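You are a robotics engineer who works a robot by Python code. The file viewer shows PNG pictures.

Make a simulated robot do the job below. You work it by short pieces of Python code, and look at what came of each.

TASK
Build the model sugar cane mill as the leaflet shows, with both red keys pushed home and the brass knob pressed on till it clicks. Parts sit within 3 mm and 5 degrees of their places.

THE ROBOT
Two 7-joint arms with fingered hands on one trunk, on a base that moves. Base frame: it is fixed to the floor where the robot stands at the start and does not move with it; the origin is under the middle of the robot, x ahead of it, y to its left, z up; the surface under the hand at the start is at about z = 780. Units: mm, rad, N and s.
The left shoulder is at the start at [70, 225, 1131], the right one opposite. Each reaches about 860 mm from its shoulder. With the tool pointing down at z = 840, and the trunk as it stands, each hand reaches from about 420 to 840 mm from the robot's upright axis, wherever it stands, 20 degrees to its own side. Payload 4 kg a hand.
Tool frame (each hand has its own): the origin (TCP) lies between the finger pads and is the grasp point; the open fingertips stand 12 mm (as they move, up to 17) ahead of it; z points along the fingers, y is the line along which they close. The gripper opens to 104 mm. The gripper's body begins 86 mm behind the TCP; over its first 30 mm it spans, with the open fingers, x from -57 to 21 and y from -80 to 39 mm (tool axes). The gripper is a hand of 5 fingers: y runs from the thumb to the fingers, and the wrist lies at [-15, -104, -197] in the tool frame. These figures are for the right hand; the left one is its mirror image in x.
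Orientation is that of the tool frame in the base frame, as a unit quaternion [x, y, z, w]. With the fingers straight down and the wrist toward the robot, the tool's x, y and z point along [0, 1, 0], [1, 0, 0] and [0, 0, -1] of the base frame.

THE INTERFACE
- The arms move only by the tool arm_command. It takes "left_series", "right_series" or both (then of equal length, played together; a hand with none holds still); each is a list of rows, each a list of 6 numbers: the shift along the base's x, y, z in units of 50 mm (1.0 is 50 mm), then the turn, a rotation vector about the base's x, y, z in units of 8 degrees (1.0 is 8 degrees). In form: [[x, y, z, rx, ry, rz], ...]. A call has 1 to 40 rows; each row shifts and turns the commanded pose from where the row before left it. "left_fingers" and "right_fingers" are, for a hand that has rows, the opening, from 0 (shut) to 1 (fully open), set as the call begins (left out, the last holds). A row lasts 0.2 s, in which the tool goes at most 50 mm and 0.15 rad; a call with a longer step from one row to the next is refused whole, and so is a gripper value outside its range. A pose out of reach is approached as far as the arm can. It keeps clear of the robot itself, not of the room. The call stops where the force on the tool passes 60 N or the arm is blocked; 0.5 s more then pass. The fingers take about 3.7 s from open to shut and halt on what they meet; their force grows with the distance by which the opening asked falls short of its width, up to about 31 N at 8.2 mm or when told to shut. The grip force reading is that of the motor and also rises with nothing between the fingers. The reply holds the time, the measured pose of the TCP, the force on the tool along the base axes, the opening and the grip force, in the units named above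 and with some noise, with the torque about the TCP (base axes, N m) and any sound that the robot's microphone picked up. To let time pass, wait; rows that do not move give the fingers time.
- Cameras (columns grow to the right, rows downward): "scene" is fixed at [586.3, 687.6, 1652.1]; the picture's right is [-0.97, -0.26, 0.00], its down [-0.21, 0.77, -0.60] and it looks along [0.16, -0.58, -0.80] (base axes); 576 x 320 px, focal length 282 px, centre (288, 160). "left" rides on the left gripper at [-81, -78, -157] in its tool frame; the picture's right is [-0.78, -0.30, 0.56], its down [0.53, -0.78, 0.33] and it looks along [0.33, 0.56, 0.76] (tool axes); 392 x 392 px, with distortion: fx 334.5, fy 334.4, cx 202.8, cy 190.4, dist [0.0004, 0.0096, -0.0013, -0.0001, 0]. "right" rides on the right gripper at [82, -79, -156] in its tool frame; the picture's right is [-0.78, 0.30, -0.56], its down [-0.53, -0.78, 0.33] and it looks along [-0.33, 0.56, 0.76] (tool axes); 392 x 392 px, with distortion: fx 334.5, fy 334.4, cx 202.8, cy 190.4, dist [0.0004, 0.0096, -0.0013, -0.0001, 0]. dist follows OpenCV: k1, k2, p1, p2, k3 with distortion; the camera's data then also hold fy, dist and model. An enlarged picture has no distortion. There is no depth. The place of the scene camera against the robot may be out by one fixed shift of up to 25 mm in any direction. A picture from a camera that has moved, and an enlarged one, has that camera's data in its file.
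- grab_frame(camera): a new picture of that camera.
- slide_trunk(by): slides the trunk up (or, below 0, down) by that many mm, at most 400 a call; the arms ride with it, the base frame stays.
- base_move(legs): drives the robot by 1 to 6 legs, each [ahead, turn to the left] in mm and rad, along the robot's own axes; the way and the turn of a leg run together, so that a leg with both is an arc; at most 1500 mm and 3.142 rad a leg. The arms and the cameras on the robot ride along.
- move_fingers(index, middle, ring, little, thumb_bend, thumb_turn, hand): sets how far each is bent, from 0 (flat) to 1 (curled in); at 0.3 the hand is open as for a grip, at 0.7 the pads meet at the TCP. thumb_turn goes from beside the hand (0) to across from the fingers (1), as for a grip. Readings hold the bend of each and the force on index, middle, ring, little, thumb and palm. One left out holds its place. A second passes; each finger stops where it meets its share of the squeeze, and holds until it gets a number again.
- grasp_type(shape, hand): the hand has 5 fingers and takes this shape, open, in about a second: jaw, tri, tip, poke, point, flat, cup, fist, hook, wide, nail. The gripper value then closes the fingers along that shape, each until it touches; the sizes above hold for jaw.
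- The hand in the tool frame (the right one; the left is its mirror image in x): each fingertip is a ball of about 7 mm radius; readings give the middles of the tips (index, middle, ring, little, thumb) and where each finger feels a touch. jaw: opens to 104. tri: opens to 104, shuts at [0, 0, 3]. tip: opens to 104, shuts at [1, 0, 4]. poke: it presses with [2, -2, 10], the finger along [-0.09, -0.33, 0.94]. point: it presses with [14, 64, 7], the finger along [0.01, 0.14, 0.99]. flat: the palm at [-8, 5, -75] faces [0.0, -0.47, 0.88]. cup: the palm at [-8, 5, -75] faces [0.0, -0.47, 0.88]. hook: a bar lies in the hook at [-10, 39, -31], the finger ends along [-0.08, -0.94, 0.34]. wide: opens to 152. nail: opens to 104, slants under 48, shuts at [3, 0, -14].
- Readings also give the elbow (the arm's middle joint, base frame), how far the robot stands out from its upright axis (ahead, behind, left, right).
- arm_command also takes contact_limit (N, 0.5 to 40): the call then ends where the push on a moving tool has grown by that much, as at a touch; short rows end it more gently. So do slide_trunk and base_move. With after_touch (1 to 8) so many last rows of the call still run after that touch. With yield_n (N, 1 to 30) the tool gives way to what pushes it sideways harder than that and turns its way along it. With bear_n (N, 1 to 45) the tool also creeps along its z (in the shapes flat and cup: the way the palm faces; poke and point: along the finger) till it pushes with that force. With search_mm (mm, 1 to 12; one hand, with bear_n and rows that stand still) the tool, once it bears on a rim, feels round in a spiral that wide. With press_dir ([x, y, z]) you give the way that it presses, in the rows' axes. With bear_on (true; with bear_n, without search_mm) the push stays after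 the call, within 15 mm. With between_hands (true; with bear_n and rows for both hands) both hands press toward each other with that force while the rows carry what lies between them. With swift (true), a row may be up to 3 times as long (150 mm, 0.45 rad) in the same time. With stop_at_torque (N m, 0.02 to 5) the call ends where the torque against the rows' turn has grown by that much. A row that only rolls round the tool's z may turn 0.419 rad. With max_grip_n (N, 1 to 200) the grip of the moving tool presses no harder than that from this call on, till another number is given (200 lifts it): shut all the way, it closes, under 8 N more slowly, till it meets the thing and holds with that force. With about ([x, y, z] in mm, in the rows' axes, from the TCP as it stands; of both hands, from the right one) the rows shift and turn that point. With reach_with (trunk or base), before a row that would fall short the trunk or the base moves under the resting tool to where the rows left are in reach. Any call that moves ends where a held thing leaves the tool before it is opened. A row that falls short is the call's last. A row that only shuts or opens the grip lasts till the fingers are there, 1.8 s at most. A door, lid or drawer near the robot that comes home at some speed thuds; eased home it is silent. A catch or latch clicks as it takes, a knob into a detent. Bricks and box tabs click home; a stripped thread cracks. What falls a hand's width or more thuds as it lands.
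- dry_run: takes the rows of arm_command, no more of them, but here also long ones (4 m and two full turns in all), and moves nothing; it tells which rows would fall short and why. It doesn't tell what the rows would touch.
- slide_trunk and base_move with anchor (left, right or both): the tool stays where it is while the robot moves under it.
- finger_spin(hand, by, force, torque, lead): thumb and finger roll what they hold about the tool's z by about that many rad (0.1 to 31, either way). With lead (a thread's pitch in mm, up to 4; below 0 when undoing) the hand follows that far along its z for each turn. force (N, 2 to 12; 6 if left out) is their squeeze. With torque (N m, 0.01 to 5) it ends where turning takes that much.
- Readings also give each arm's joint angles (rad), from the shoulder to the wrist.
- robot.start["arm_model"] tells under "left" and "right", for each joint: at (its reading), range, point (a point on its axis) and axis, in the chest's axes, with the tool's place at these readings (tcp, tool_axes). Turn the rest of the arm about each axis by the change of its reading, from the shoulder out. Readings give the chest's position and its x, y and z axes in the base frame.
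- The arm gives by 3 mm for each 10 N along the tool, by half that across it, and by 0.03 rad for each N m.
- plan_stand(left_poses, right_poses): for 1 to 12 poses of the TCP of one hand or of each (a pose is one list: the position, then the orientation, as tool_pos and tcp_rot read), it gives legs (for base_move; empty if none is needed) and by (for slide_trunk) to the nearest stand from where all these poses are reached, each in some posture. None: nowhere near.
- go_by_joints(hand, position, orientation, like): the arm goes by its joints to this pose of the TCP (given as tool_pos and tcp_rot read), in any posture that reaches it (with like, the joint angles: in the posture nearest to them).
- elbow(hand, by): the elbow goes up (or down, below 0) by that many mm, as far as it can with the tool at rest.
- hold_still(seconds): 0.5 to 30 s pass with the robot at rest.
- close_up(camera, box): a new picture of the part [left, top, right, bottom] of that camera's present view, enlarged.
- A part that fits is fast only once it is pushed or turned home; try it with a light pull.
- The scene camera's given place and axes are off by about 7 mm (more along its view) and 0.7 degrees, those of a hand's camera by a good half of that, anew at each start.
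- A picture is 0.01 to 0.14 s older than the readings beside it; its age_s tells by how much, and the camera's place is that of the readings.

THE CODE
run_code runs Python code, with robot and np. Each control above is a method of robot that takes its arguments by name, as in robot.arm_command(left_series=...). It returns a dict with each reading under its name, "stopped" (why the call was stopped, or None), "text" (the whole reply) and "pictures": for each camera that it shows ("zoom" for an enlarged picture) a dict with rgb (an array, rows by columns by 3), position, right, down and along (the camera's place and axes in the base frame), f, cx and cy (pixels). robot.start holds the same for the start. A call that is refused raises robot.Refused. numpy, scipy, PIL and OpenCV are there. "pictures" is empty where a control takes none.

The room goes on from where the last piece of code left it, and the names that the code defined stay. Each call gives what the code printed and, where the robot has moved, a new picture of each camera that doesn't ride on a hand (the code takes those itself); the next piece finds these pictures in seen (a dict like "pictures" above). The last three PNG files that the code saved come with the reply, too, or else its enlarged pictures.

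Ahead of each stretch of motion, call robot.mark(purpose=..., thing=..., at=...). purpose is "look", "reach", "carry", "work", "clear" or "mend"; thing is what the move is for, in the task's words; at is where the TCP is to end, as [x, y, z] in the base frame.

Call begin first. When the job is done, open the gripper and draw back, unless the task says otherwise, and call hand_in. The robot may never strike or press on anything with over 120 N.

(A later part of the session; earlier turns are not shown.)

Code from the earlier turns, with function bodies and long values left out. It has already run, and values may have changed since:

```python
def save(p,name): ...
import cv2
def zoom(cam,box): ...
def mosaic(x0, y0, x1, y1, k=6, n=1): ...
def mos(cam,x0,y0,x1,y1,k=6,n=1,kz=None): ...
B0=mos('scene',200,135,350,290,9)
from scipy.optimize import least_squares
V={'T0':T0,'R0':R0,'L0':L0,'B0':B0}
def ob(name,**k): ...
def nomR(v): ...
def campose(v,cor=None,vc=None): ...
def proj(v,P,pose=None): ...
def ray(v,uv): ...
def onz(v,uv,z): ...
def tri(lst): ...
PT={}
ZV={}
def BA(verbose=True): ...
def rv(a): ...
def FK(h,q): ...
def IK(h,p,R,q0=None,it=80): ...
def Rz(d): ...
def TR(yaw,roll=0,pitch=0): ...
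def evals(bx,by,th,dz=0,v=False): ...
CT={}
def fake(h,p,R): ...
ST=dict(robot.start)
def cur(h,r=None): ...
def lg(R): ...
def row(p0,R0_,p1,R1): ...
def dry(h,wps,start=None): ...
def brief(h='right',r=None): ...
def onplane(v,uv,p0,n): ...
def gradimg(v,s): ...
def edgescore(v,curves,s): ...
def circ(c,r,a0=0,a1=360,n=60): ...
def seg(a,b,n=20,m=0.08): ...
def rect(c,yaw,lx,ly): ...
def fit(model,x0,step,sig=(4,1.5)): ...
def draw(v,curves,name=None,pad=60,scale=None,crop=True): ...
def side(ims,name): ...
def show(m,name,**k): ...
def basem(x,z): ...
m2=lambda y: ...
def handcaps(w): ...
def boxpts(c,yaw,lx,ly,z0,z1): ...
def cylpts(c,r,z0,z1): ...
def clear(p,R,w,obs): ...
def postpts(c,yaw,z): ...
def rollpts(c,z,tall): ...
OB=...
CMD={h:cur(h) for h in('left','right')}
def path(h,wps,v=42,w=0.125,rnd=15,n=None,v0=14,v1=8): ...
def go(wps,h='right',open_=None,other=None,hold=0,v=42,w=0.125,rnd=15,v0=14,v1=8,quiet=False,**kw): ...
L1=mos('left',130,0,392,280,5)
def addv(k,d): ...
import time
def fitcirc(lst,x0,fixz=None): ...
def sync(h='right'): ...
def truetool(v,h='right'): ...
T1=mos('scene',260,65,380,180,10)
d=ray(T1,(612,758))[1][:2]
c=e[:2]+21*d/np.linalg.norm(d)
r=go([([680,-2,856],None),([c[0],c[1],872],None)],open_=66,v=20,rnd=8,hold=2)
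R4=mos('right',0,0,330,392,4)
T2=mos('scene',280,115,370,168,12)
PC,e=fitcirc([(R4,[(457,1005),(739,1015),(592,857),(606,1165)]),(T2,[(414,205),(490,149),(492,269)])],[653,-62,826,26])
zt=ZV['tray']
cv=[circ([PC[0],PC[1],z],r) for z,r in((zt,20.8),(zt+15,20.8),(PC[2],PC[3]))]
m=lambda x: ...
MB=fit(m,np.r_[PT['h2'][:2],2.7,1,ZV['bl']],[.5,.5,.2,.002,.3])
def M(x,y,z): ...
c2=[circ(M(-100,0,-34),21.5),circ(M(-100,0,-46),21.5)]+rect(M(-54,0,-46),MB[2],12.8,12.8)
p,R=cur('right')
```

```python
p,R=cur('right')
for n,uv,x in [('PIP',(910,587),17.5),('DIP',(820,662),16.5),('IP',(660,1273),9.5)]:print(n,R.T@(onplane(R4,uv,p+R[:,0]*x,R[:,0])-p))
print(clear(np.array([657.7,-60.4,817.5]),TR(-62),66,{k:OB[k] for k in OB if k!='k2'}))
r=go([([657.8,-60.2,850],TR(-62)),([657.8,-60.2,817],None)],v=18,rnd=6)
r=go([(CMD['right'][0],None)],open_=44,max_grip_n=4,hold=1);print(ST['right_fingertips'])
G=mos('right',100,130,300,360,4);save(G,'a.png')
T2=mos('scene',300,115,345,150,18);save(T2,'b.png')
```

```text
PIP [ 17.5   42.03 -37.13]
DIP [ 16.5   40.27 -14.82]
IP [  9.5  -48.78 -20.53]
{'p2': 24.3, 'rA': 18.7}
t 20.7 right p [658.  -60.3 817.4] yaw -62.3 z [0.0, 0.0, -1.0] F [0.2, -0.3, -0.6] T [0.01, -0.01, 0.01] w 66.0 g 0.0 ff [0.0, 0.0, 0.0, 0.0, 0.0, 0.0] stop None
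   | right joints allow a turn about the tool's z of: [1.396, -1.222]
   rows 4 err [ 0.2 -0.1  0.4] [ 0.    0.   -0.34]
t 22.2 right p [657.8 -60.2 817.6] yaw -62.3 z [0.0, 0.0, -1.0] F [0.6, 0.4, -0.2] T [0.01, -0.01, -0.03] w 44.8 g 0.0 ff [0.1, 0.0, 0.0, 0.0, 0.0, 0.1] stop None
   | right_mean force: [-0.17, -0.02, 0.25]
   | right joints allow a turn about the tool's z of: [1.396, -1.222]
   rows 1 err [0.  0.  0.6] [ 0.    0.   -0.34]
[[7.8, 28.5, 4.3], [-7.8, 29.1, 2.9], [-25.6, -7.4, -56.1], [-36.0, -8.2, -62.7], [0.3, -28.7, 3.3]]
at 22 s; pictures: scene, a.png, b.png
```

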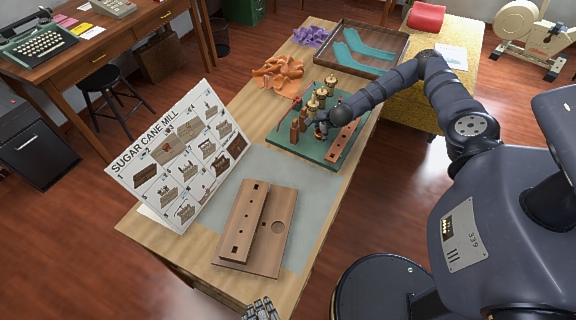

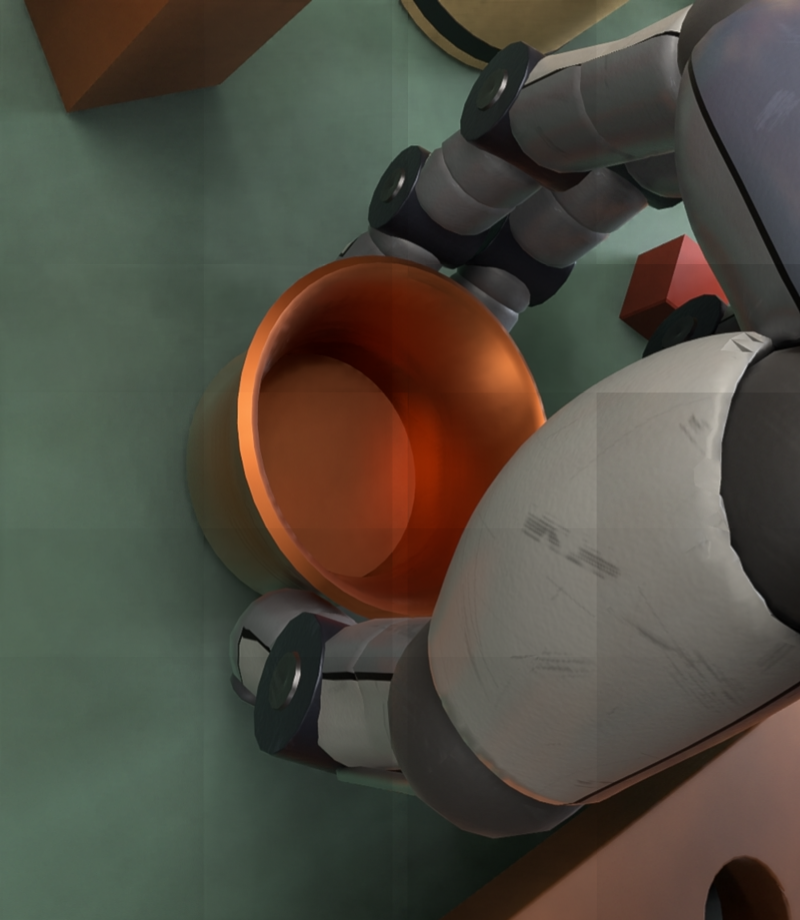

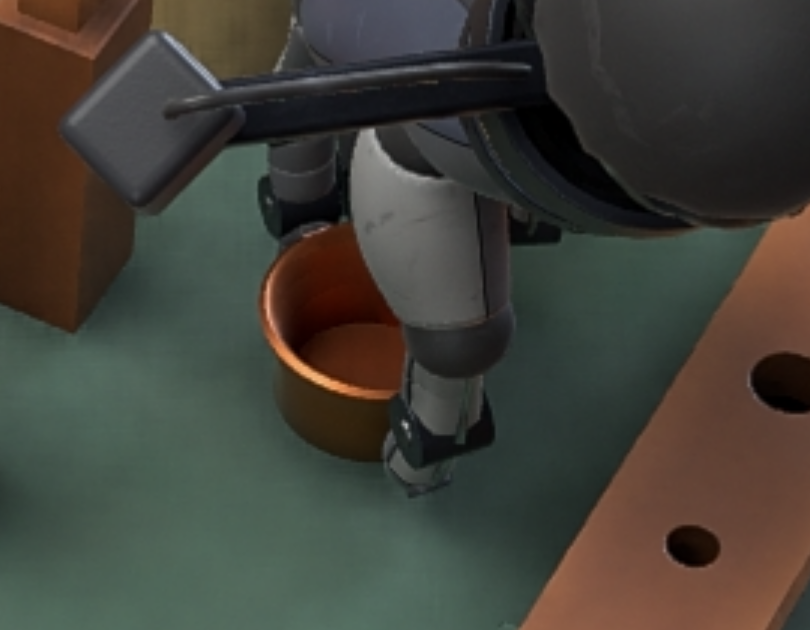

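```python
print(fitcirc([(G,[(237,410),(368,256),(270,305),(490,315),(280,553),(400,616)])],[657,-60,827,26.2],826.9))
r=go([(CMD['right'][0],None)],open_=40.5,hold=1);print(ST['right_fingertips'])
G=mos('right',100,130,300,360,4);save(G,'a.png')
T2=mos('scene',300,115,345,150,18);save(T2,'b.png')
```

```text
(array([658.35, -61.17, 826.87,  25.78]), np.float64(0.5558820631715982))
t 23.2 right p [657.8 -60.2 817.6] yaw -62.3 z [0.0, 0.0, -1.0] F [-0.2, 0.4, -0.1] T [-0.01, 0.02, 0.02] w 41.3 g 0.0 ff [0.2, 0.0, 0.0, 0.0, 0.1, 0.0] stop None
   | right_mean force: [-0.36, -0.03, -0.2]
   | right joints allow a turn about the tool's z of: [1.396, -1.222]
   rows 1 err [0.  0.  0.6] [ 0.    0.   -0.34]
[[8.8, 26.4, 3.3], [-9.3, 26.4, 2.4], [-25.6, -7.4, -56.1], [-36.4, -8.3, -62.4], [0.8, -28.0, 2.7]]
at 23 s; pictures: scene, a.png, b.png
```

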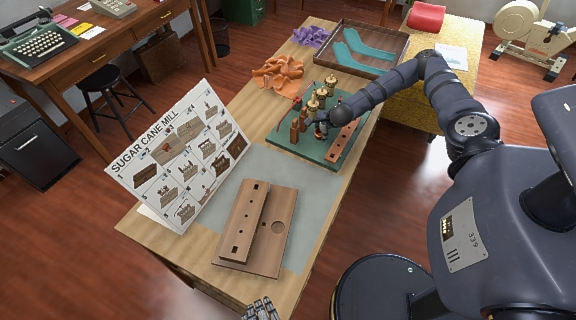

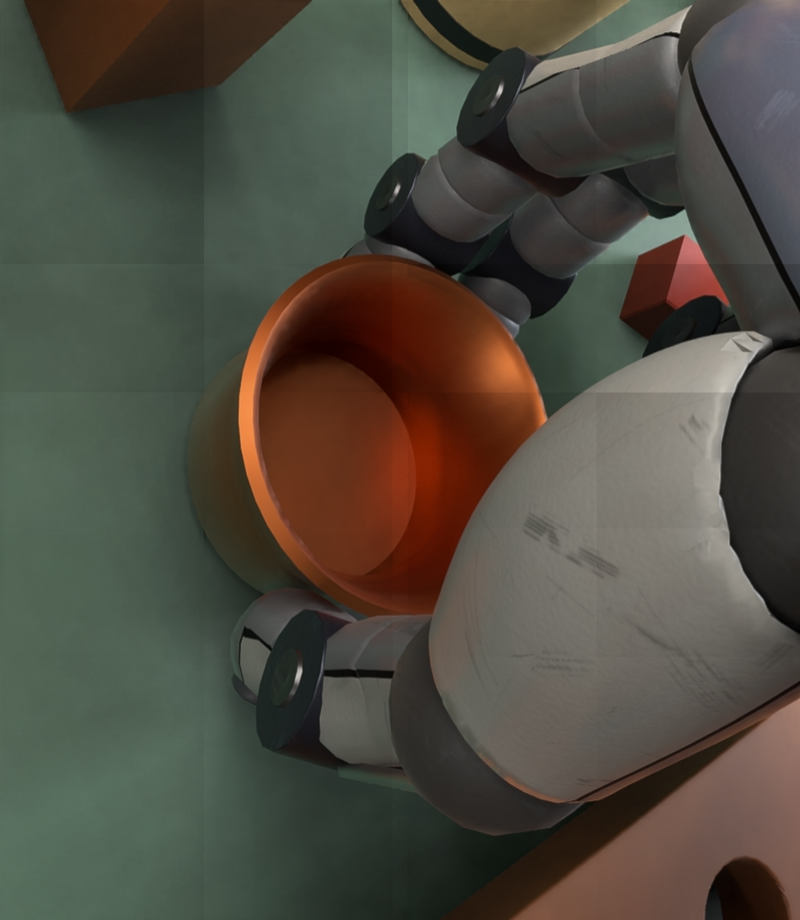

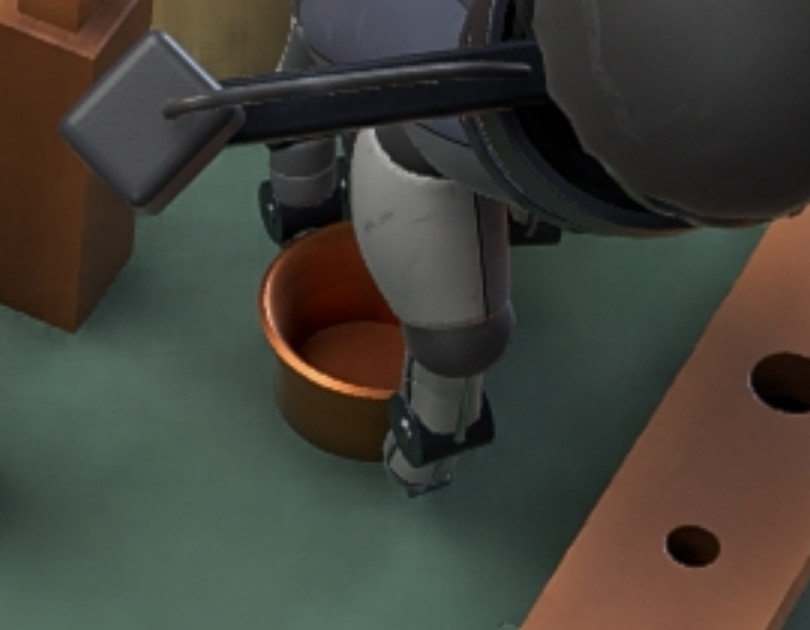

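```python
r=go([(CMD['right'][0],None)],open_=36.5,hold=1);print(ST['right_fingertips'])
G=mos('right',100,130,300,360,4);save(G,'a.png')
T2=mos('scene',300,115,345,150,18);save(T2,'b.png')
```

```text
t 24.3 right p [657.7 -60.2 817.9] yaw -62.3 z [0.0, 0.0, -1.0] F [-0.1, 0.5, 0.4] T [-0.04, -0.02, 0.0] w 35.8 g 1.6 ff [2.2, 1.2, 0.1, 0.1, 3.0, 0.1] stop None
   | right_mean force: [-0.1, -0.08, 0.18]
   | right_touch: [[7.9, 20.3, 4.1], [-7.5, 19.4, 3.3], -, -, [2.0, -20.1, -1.6]]
   | right joints allow a turn about the tool's z of: [1.396, -1.222]
   rows 1 err [-0.1  0.   0.9] [ 0.    0.   -0.34]
[[8.4, 26.9, 4.3], [-8.5, 24.9, 2.8], [-24.7, -6.4, -61.0], [-36.8, -6.5, -67.0], [-0.3, -25.2, 2.7]]
at 24 s; pictures: scene, a.png, b.png
```

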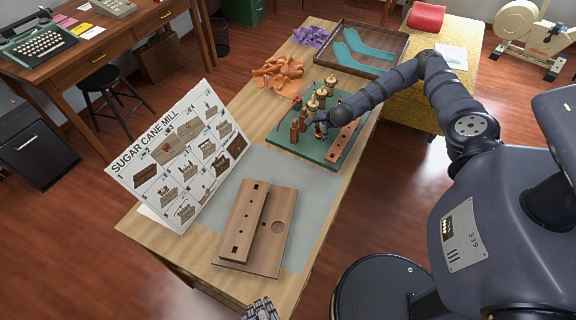

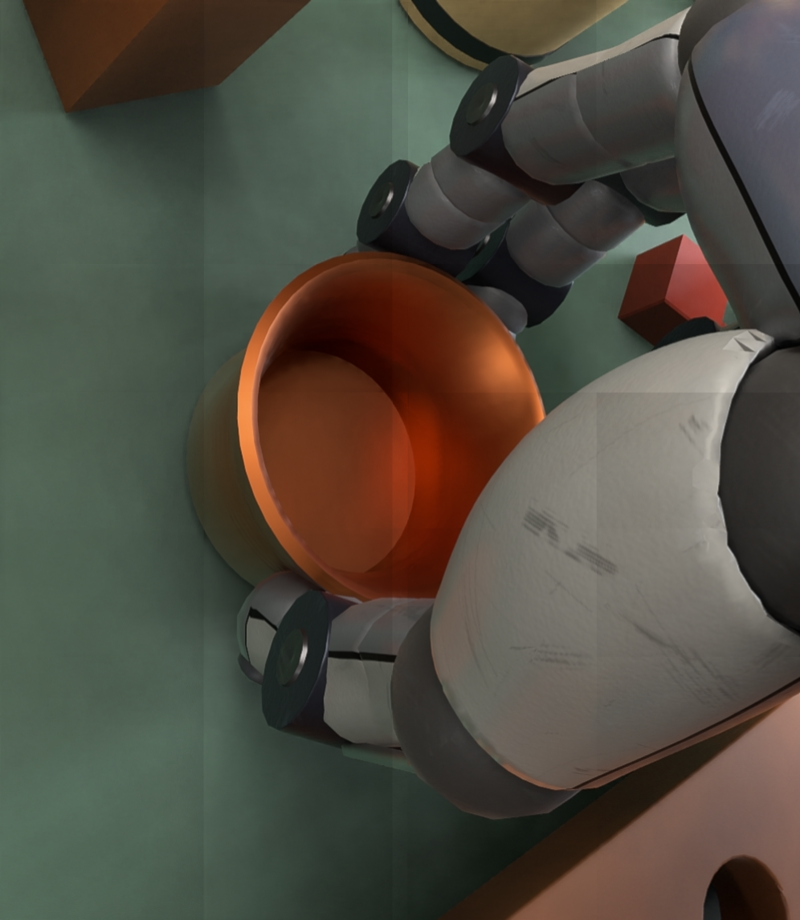

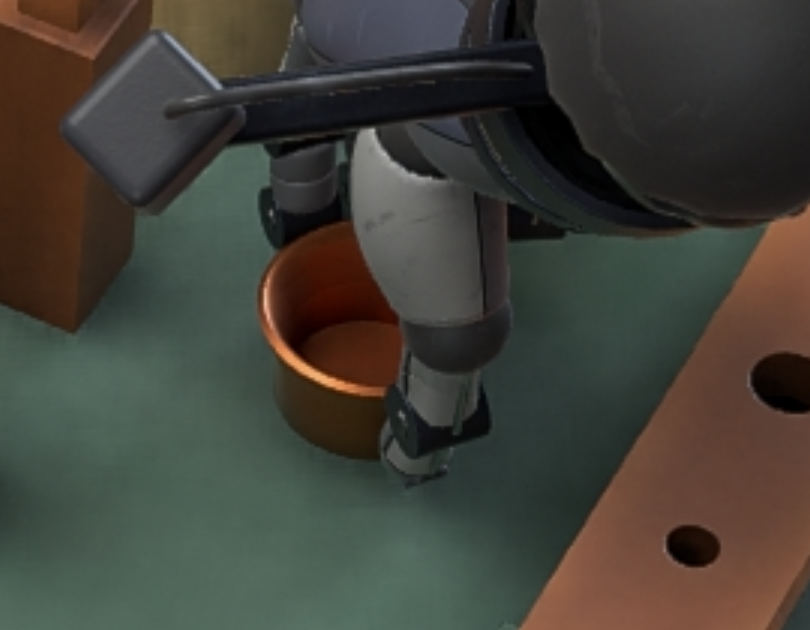

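```python
def pathclear(wps,w,obs,h='right',held=None,**k):
    rows,_=path(h,wps,n=40,**k);p,R=CMD[h];res={}
    for rw in rows:
        p=p+np.array(rw[:3])*50;R=rv(np.radians(np.array(rw[3:])*8))@R
        for n,d in clear(p,R,w,obs).items():res[n]=min(res.get(n,99),d)
    return res
OB['k2']=boxpts([645,-135],20,40,14,800,816);OB['block']=boxpts(M(0,0,0),MB[2],80,270,796,830)
tg=M(-100,0,-34+17.5+6)-TR(30)@[0,1.3,0]
wp=[([657.8,-60.2,880],None),([662,70,885],TR(-35)),([tg[0],tg[1],875],TR(30)),(tg,None)]
print(pathclear(wp,36,OB))
robot.mark(purpose='carry',thing='copper pot',at=[float(x) for x in tg-[0,0,11]])
r=go(wp)
G=mos('right',20,40,300,360,4);save(G,'a.png')
L2=mos('left',320,110,392,190,12);save(L2,'b.png')
```

```text
{'p2': 24.0, 'rA': 18.8, 'k2': 21.9, 'block': 13.1}
t 28.6 right p [710.1 340.5 819.3] yaw 29.5 z [-0.0, -0.004, -1.0] F [-0.3, 0.5, -1.0] T [0.02, 0.02, 0.0] w 36.1 g 2.7 ff [2.4, 1.0, 0.0, 0.0, 3.2, 0.1] stop None
   | right_touch: [[7.5, 19.7, 3.4], [-6.9, 19.2, 2.4], -, -, [1.4, -19.8, 2.1]]
   | right joints allow a turn about the tool's z of: [2.094, -3.665]
   rows 19 err [-0.94 -2.78  0.06] [-0.26  0.02 -0.51]
at 29 s; pictures: scene, a.png, b.png
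```

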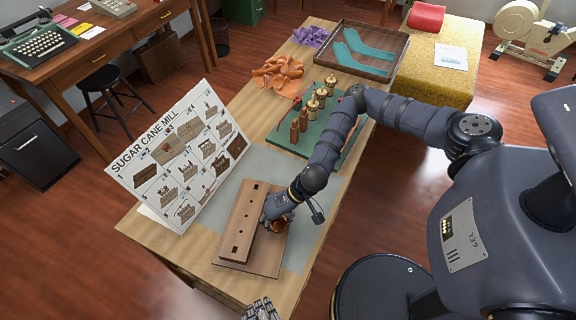

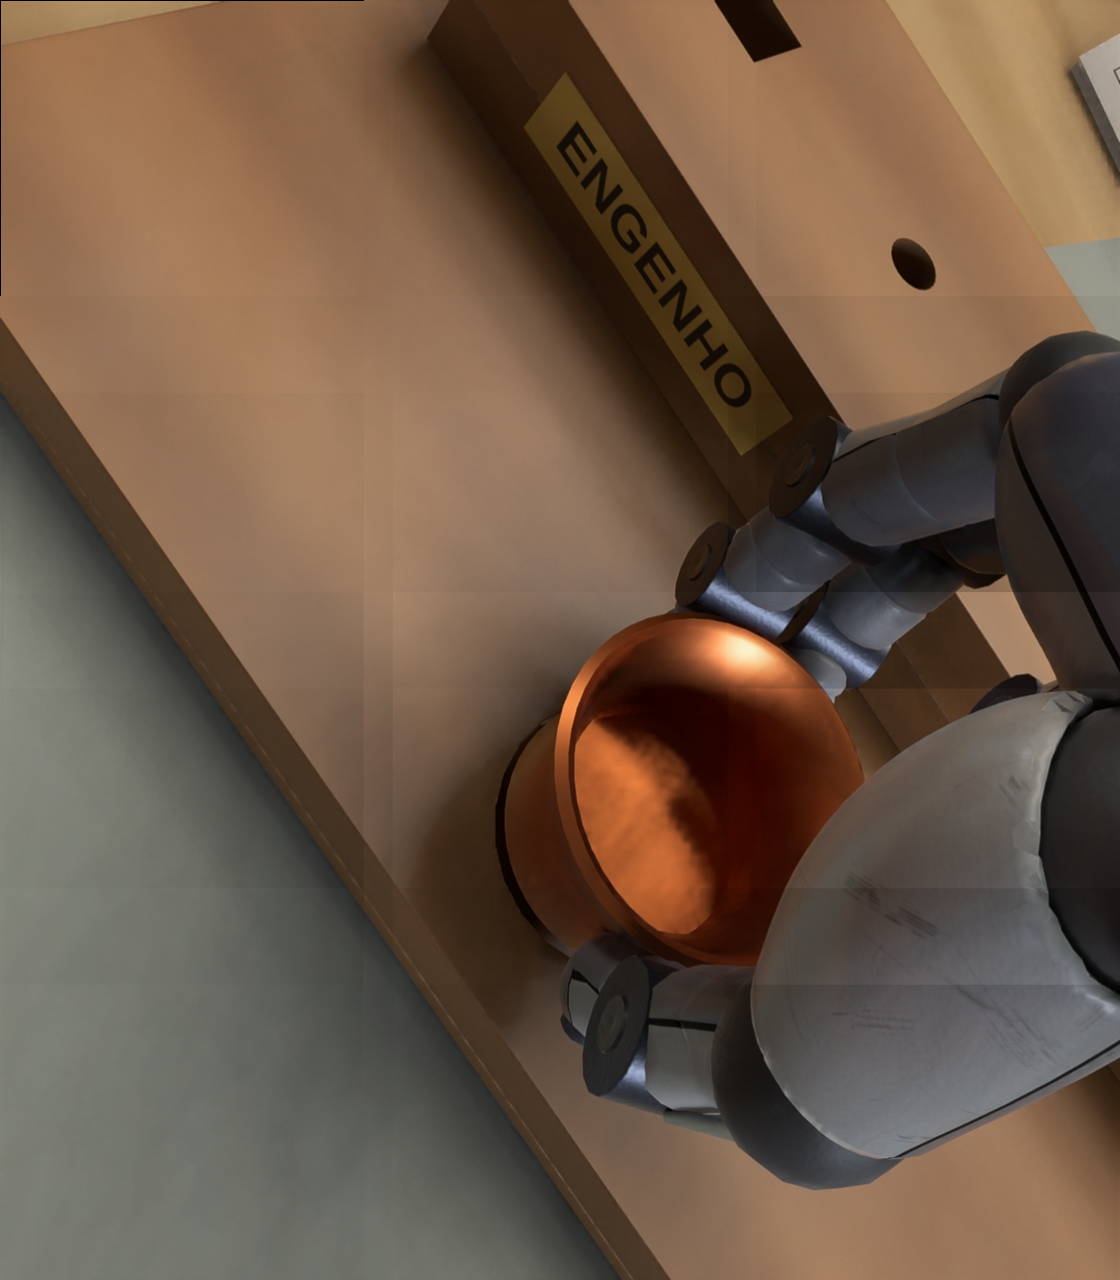

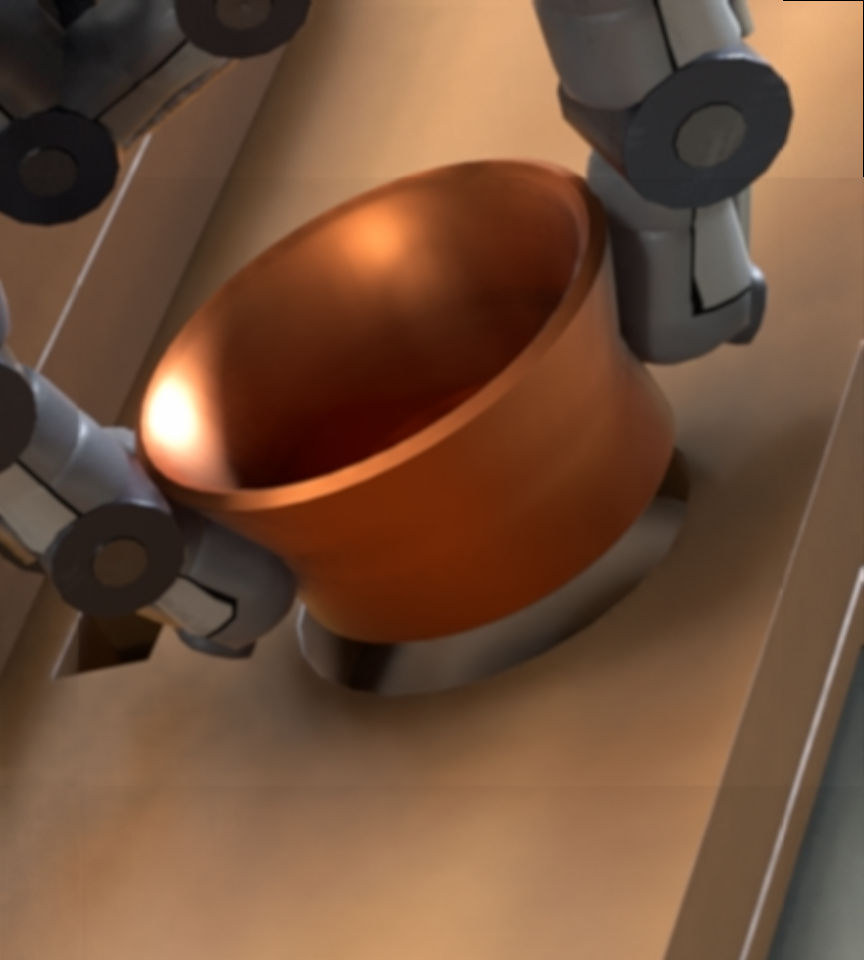

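```python
def findedges(v,u,nrm,rng,s,thr=0.03):
    gx,gy=gradimg(v,s);ds=np.arange(-rng,rng+.01,.5)
    m=(u[:,None,:]+ds[None,:,None]*nrm[:,None,:]-0.5).astype('float32')
    a=cv2.remap(gx,m,None,cv2.INTER_LINEAR);b=cv2.remap(gy,m,None,cv2.INTER_LINEAR)
    gn=np.linalg.norm(a*nrm[:,0,None,None]+b*nrm[:,1,None,None],axis=2);gt=np.linalg.norm(a*nrm[:,1,None,None]-b*nrm[:,0,None,None],axis=2)
    pk=np.zeros_like(gn,bool);pk[:,1:-1]=(gn[:,1:-1]>=gn[:,:-2])&(gn[:,1:-1]>gn[:,2:])
    sc=np.where(pk&(gn>thr)&(gt<0.4*gn),np.sqrt(gn)*np.exp(-0.5*(ds/(0.7*rng))**2),0);j=sc.argmax(1);i=np.arange(len(u));ok=sc[i,j]>0
    j=j.clip(1,len(ds)-2);den=gn[i,j-1]-2*gn[i,j]+gn[i,j+1];off=np.where(den<0,0.25*(gn[i,j-1]-gn[i,j+1])/np.minimum(den,-1e-9),0)
    H,W=v['rgb'].shape[:2];ok&=(u[:,0]>8)&(u[:,1]>8)&(u[:,0]<W-8)&(u[:,1]<H-8)
    return u+(ds[j]+off)[:,None]*nrm,ok
def efit(model,x0,sd,rngs=(14,8,5,3),s=1.3,pri=None,verbose=True):
    x=np.array(x0,float);sd=np.array(sd,float);pri=x.copy() if pri is None else np.array(pri,float)
    for rng in rngs:
        D=[]
        for v,cs in model(x):
            pose=campose(v);U=[proj(v,c,pose) for c in cs];t=np.vstack([np.gradient(u,axis=0) for u in U]);t/=np.linalg.norm(t,axis=1,keepdims=True)+1e-9
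            nrm=np.stack([t[:,1],-t[:,0]],1);e,ok=findedges(v,np.vstack(U),nrm,rng,s);D.append((e,nrm,ok))
        def res(y):return [(((proj(v,np.vstack(cs))-e)*nrm).sum(1))[ok] for (v,cs),(e,nrm,ok) in zip(model(y),D)]
        c=max(0.8,rng/4)
        def f(y):
            r=np.concatenate(res(y));return np.r_[np.sign(r)*c*np.sqrt(np.log1p((r/c)**2))/2.5,(y-pri)/sd]
        x=least_squares(f,x,x_scale=sd,diff_step=None,max_nfev=25).x
    rs=res(x)
    if verbose:print('   fit',[(int((np.abs(r)<1.5).sum()),len(d[2]),round(float(np.median(np.abs(r))),2) if len(r) else None) for r,d in zip(rs,D)])
    return x
def vis_box(v,c,R,l,n=14):
    # edges of a box (centre c, axes R, sizes l) that face the camera
    o=R.T@(campose(v)[0]-c);l=np.array(l)/2;out=[]
    for k in range(3):
        i,j=(k+1)%3,(k+2)%3
        for si in(-1,1):
            for sj in(-1,1):
                if si*o[i]>l[i] or sj*o[j]>l[j]:
                    a=np.zeros(3);a[i]=si*l[i];a[j]=sj*l[j];b=a.copy();a[k]=-l[k];b[k]=l[k];out.append(seg(c+R@a,c+R@b,n))
    return out
def basecurves(v):
    return [circ(M(0,k*52,0),5.45,n=24) for k in(-1,0,1)]+rect(M(0,108,0),MB[2],14.8,20.8)+rect(M(0,-108,0),MB[2],14.8,20.8)+vis_box(v,M(0,0,-17),Rz(MB[2]),[80,270,34],40)+[seg(a[0],a[-1],40,0) for a in rect(M(PLX,0,-34),MB[2],200,300)]+[circ(M(-100,0,-34),21.5)]+rect(M(-54,0,-34),MB[2],12.8,12.8)
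def inM(P): return (np.asarray(P)-M(0,0,0))@Rz(MB[2])
print([inM(PT[k]) for k in('pl++','pl-+','pl--','pl+-')]);PLX=-34
LAST={'left':L1}
def locate(v,curves=None,rngs=(20,12,6,3),sd=(.7,.7,.7,2,2,2)):
    cs=curves or basecurves(v)
    def m(x):v['vc']=x;return [(v,cs)]
    v['vc']=efit(m,v.get('vc',np.zeros(6)),sd,rngs);return v['vc']
def lview(box=(150,0,392,280),k=6):
    v=mos('left',*box,k);p,R=campose(LAST['left']);p1,R1_=campose(v)
    if np.linalg.norm(p-p1)<3:
        v['position']=LAST['left']['position'];v['R']=LAST['left']['R'];v['vc']=LAST['left']['vc'].copy()
    v0=v.get('vc',np.zeros(6)).copy();print('   left moved',locate(v,sd=(.3,.3,.3,1,1,1))-v0);LAST['left']=v;return v
def rview(box=(0,0,330,392),k=4,loc=True):
    v=mos('right',*box,k)
    if loc:print('   right vc',locate(v))
    return v
def toolof(v,h='right'):
    c,R=campose(v,cor=np.zeros(6));Rt=R@CT[h][1].T;return c-Rt@CT[h][0],Rt
t0=time.time();Lv=lview();Rv=rview();print(time.time()-t0)
print(toolof(Rv)[0],cur('right')[0],CMD['right'][0])
side([draw(Lv,basecurves(Lv),scale=.6),draw(Rv,basecurves(Rv),scale=.6)],'a.png')
```

```text
[array([ 64.4 , 149.82, -34.15]), array([-135.05,  149.62,  -34.14]), array([-135.16, -149.95,  -34.17]), array([  64.73, -149.79,  -34.18])]
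   fit [(509, 892, 0.51)]
   left moved [-0.13  0.04 -0.1   0.03 -1.28 -0.49]
   fit [(157, 812, 0.56)]
   right vc [ 0.21 -0.34  0.71  0.87  1.49 -0.64]
17.084640502929688
[713.12 341.04 819.76] [710.1 340.5 819.3] [711.04 343.28 819.24]
at 29 s; pictures: a.png
```

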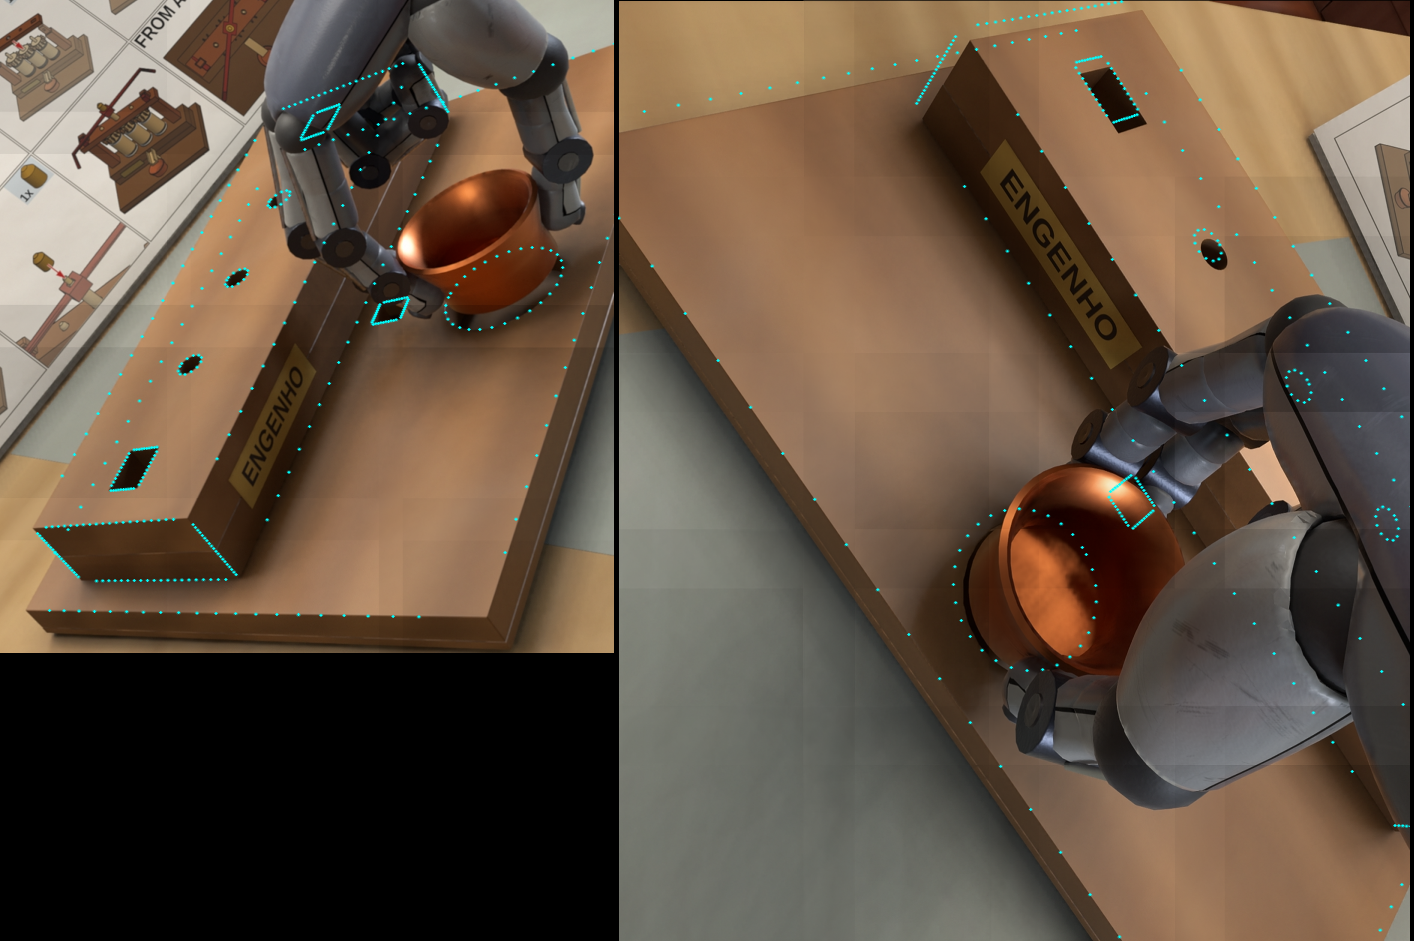

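```python
PLX=-35.1
Lv['vc']=L1['vc'].copy();print(locate(Lv,sd=(.3,.3,.3,1,1,1))-L1['vc'])
Rv['vc']=np.zeros(6);print(locate(Rv,rngs=(45,30,20,12,6,3),sd=(3,3,3,4,4,4)))
print(toolof(Rv)[0],cur('right')[0],CMD['right'][0])
p,R=cur('right');print(R.T@(Rv['position']-p))
def xf(cs,x,R=np.eye(3)):
    Rr=rv(np.radians(x[3:6]))@R;return [x[:3]+c@Rr.T for c in cs]
def arc_to(v,c,half=80,flip=False):
    d=campose(v)[0]-c;a=np.degrees(np.arctan2(d[1],d[0]))+(180 if flip else 0);return a-half,a+half
c0=M(-100,0,-28)
mp=lambda x:[(v,xf([circ([0,0,0],x[6],*arc_to(v,c0)),circ([0,0,27.2],26.2,n=90)],x)) for v in(Lv,Rv)]
x=efit(mp,np.r_[c0,0,0,0,20.6],[3,3,3,3,3,.01,.2],rngs=(25,14,8,5,3));print(inM(x[:3]),x[3:])
side([draw(Rv,basecurves(Rv),scale=.5)]+[draw(v,c) for v,c in mp(x)],'a.png')
```

```text
fit [(533, 892, 0.51)]
[-0.12  0.08 -0.28  0.16 -1.29 -0.4 ]
   fit [(335, 812, 0.24)]
[-1.68 -2.34 -1.02  2.36  0.1   0.38]
[711.57 344.16 820.56] [710.1 340.5 819.3] [711.04 343.28 819.24]
[  82.52  -78.26 -155.32]
   fit [(58, 150, 1.15), (71, 150, 0.54)]
[-103.79    0.44  -26.9 ] [-1.74  5.73  0.   20.75]
at 29 s; pictures: a.png
```

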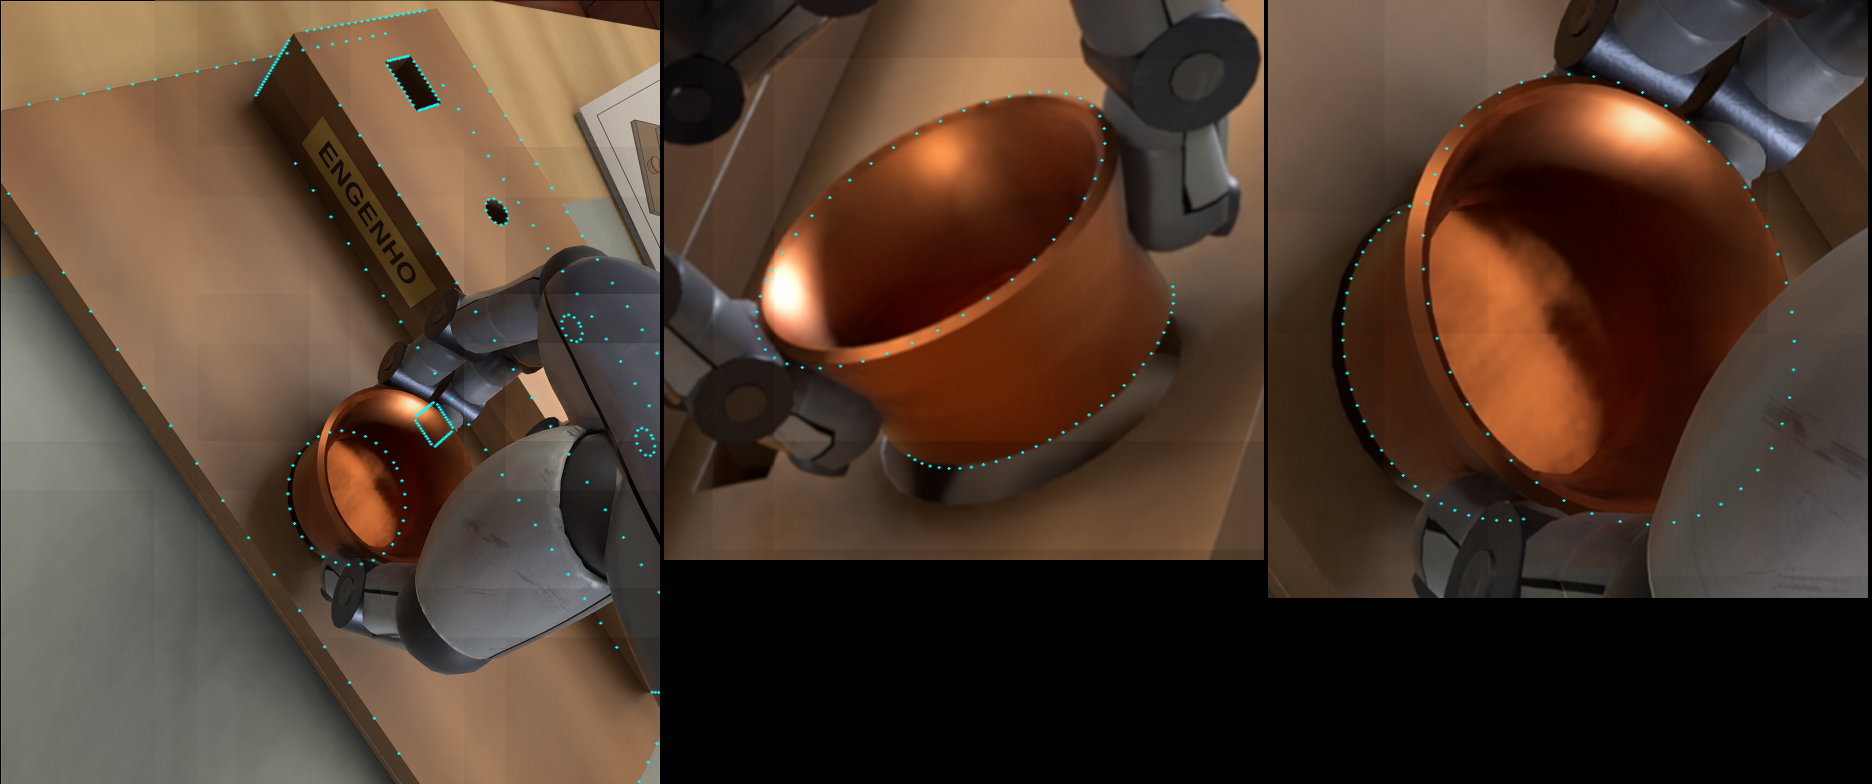

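```python
def same(v,ref):
    v['position']=ref['position'];v['R']=ref['R'];v['vc']=ref['vc'].copy();return v
same(L2,Lv);same(G,Rv)
def d2c(v,c,uvs):
    u=proj(v,c);a=u[:-1];b=u[1:]-a;out=[]
    for q in np.array(uvs,float):
        t=np.clip(((q-a)*b).sum(1)/(b*b).sum(1),0,1);e=q-a-t[:,None]*b;i=np.linalg.norm(e,axis=1).argmin();out.append((e[i,0]*b[i,1]-e[i,1]*b[i,0])/np.linalg.norm(b[i]))
    return out
def f(x):
    bot,rim=xf([circ([0,0,0],x[6],n=120),circ([0,0,x[8]],x[7],n=120)],x)
    return np.r_[np.array(d2c(L2,rim,[(139,425),(175,335),(260,255),(380,188),(500,160),(580,177),(609,235),(200,503),(280,507),(400,462),(500,392)])+d2c(L2,bot,[(305,608),(345,636),(400,642),(500,617),(600,557),(655,493),(676,430)]))/2,
     d2c(G,rim,[(555,770),(570,690),(620,630),(690,613),(760,635),(830,700),(863,775),(580,865),(620,922)]),d2c(G,bot,[(505,820),(515,770),(545,728),(520,885)]),x[5]*10,(x[8]-27.2)/.3]
s=least_squares(f,np.r_[c0,0,0,0,20.8,26.2,27.2]);x=s.x;print(inM(x[:3]),x[3:],s.fun.round(1))
```

```text
[-103.16    0.71  -25.88] [-2.63  0.6  -0.   20.61 25.62 26.82] [ 0.  -1.7 -0.3  0.5  0.8 -0.2 -0.9  0.3 -1.4  0.7  2.7 -2.1 -0.5  0.1  0.5 -0.   0.5 -0.1 -0.2 -0.6 -1.6  0.2  2.   1.   0.1  0.4 -0.4 -0.4  0.4  1.4 -0.
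 -0.  -1.3]
at 29 s; pictures: none, as the robot has not moved
```

```python
CT['right']=(np.array([82.5,-79.2,-155.5]),CT['right'][1])
def corr(P_now,P_goal,dR=np.eye(3),h='right'):
    p,R=CMD[h];return np.asarray(P_goal)+dR@(p-P_now),dR@R
dR=rv(-np.radians(x[3:6])*0.8)
p1,R1_=corr(x[:3],M(-100,0,-31),dR)
r=go([(p1,R1_),(p1-[0,0,8],None)],v=3,rnd=1,contact_limit=3)
L2=mos('left',320,110,392,190,9);save(L2,'b.png')
```

```text
t 30.2 right p [714.6 340.4 811.2] yaw 30.0 z [0.011, 0.035, -0.999] F [1.0, 0.3, 0.7] T [0.02, 0.05, 0.02] w 35.9 g 1.2 ff [1.0, 0.3, 0.0, 0.0, 2.1, 0.0] stop stopped in row 5 (right hand): the force on the tool changed by as much as was asked; the commanded pose now lies on the row's line, as far along as the tool got
   | right_touch: [[8.5, 19.5, 4.4], -, -, -, [1.9, -25.5, 4.6]]
   | right joints allow a turn about the tool's z of: [2.269, -3.491]
   | stopped in row 5 (right hand): the force on the tool changed by as much as was asked; the commanded pose now lies on the row's line, as far along as the tool got
   rows 5 err [ 0.5  -1.76  5.12] [-0.09 -0.15 -0.01]
at 30 s; pictures: scene, b.png
```

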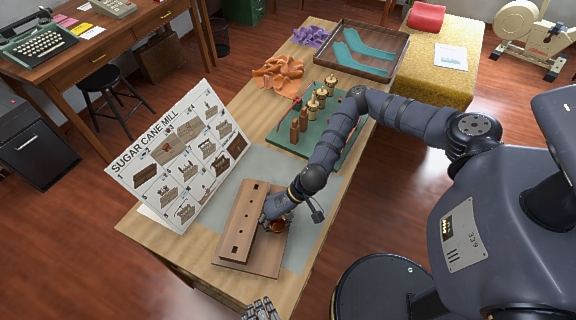

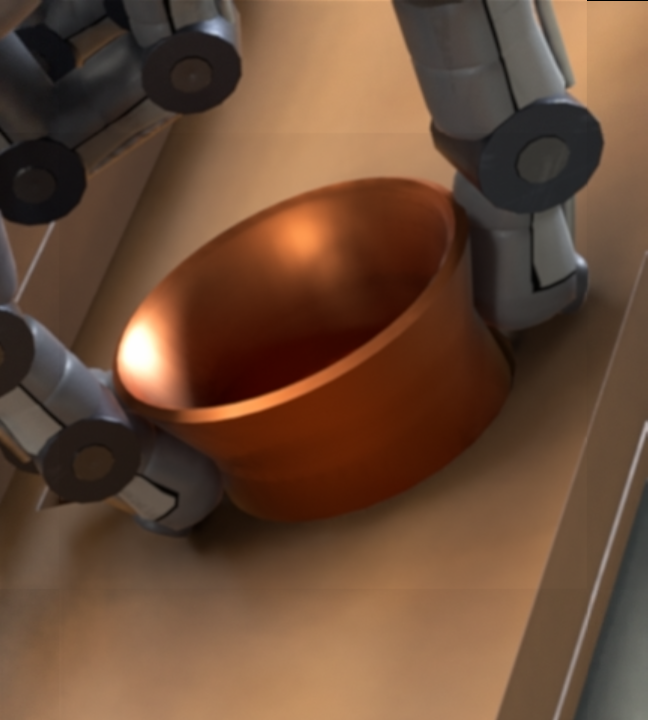

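```python
def rview(box=(0,0,330,392),k=4,loc=True,vc0=None):
    v=mos('right',*box,k)
    if vc0 is not None:v['vc']=np.array(vc0,float)
    if loc:print('   right vc',locate(v,rngs=(45,30,20,12,6,3),sd=(3,3,3,4,4,4)),'tool',toolof(v)[0])
    return v
Lv=lview();Rv=rview(vc0=Rv['vc'])
mp=lambda x:[(v,xf([circ([0,0,26.8],25.7,n=90)],x)) for v in(Lv,Rv)]
c0=M(-100,0,-34)
L2=same(mos('left',320,110,392,190,12),Lv);G=same(mos('right',120,170,250,320,6),Rv)
cs=[circ(c0,21.5),circ(c0+[0,0,26.8],25.7)]
side([draw(L2,cs,crop=False,scale=1),draw(G,cs,crop=False,scale=1)],'a.png')
S2=mos('scene',258,208,298,245,18,3);draw(S2,cs,'b.png',crop=False,scale=1)
```

```text
fit [(544, 892, 0.54)]
   left moved [ 0.13 -0.02 -0.19  0.12  0.1  -0.12]
   fit [(314, 812, 0.27)]
   right vc [-2.31 -1.36 -1.    0.41 -1.41 -0.19] tool [713.69 343.88 810.56]
at 30 s; pictures: a.png, b.png
```

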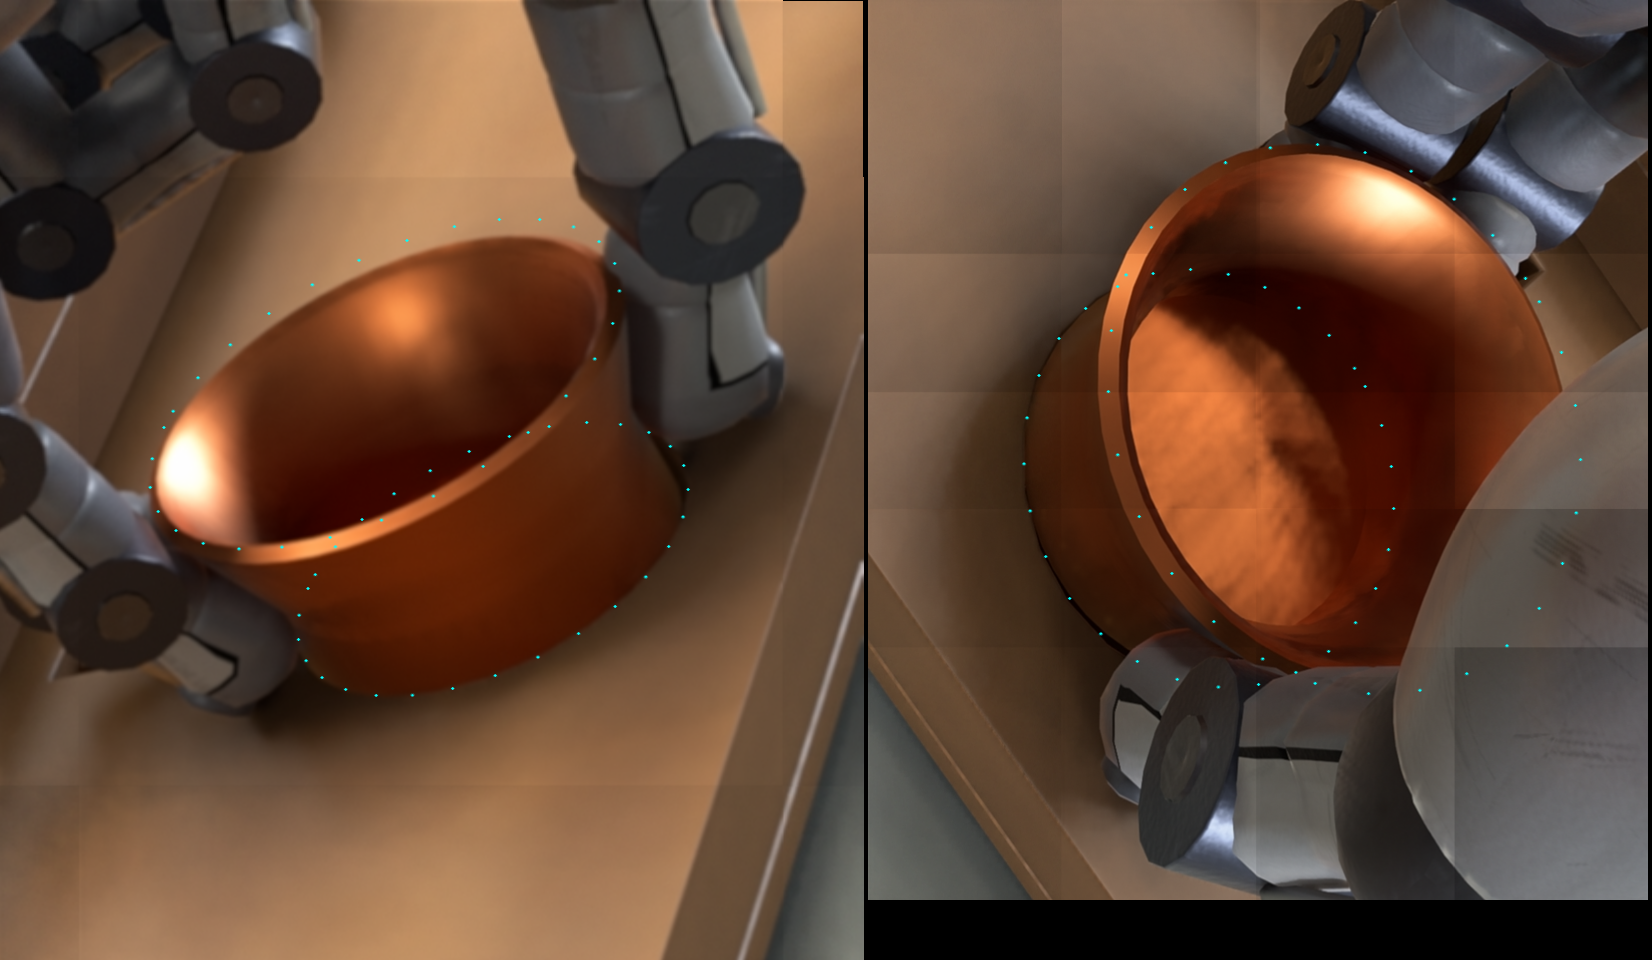

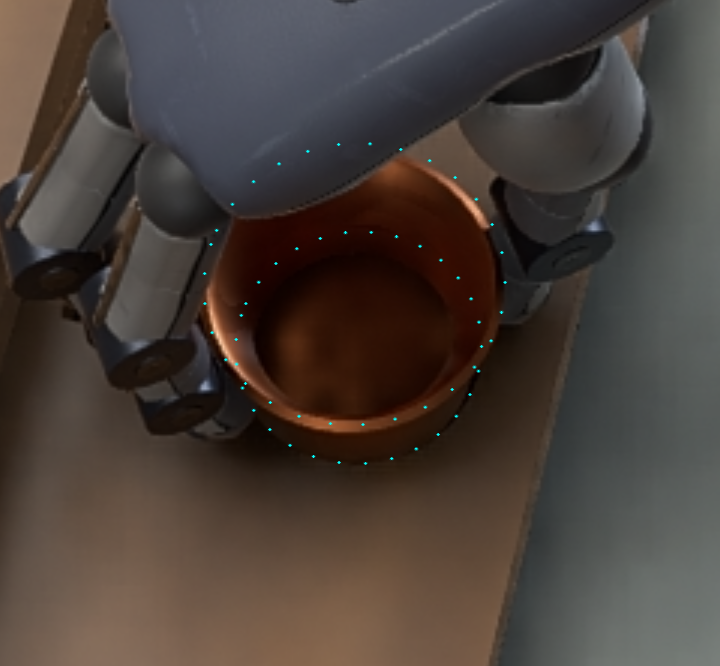

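```python
pt,Rt=toolof(Rv)
for n,a,b in [('DIP',(125,615),(454,60)),('IP',(724,213),(317,757)),('nail',(770,408),(252,793))]:
    P=tri([(L2,a),(G,b)]);print(n,Rt.T@(P-pt),inM(P))
for uv,xx in [((240,714),8.5),((253,660),8.5),((683,385),0),((690,437),0)]:print(Rt.T@(onplane(L2,uv,pt+Rt[:,0]*xx,Rt[:,0])-pt))
CMD['right']=(np.r_[p1[:2],811.0],R1_)
robot.mark(purpose='clear',thing='copper pot',at=[714,342,870])
r=go([(CMD['right'][0],None)],open_=62,hold=1)
L2=same(mos('left',320,110,392,190,10),Lv);G=same(mos('right',120,170,250,320,5),Rv)
cs=[circ(c0,21.5),circ(c0+[0,0,26.8-12],25.7)]
side([draw(L2,cs,crop=False,scale=1),draw(G,cs,crop=False,scale=1)],'a.png')
```

```text
DIP [16.13 31.59 -8.33] [-77.93  28.39  -9.61]
IP [  7.09 -37.63 -14.85] [-135.3   -11.64   -5.11]
nail [ -2.52 -33.8   15.18] [-127.18  -17.33  -35.28]
[ 8.5  27.94 14.49]
[ 8.5  23.74  8.75]
[  0.   -26.79   5.9 ]
[ -0.   -24.98  12.2 ]
t 31.7 right p [713.8 341.7 811.6] yaw 30.0 z [0.011, 0.035, -0.999] F [0.1, 0.1, -0.2] T [0.02, 0.01, 0.01] w 64.0 g 0.1 ff [0.0, 0.1, 0.1, 0.0, 0.0, 0.1] stop None
   | right_mean force: [0.06, 0.03, 0.4]
   | right joints allow a turn about the tool's z of: [2.269, -3.491]
   rows 1 err [-0.3  -0.46  0.6 ] [-0.09 -0.15 -0.01]
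at 32 s; pictures: scene, a.png
```

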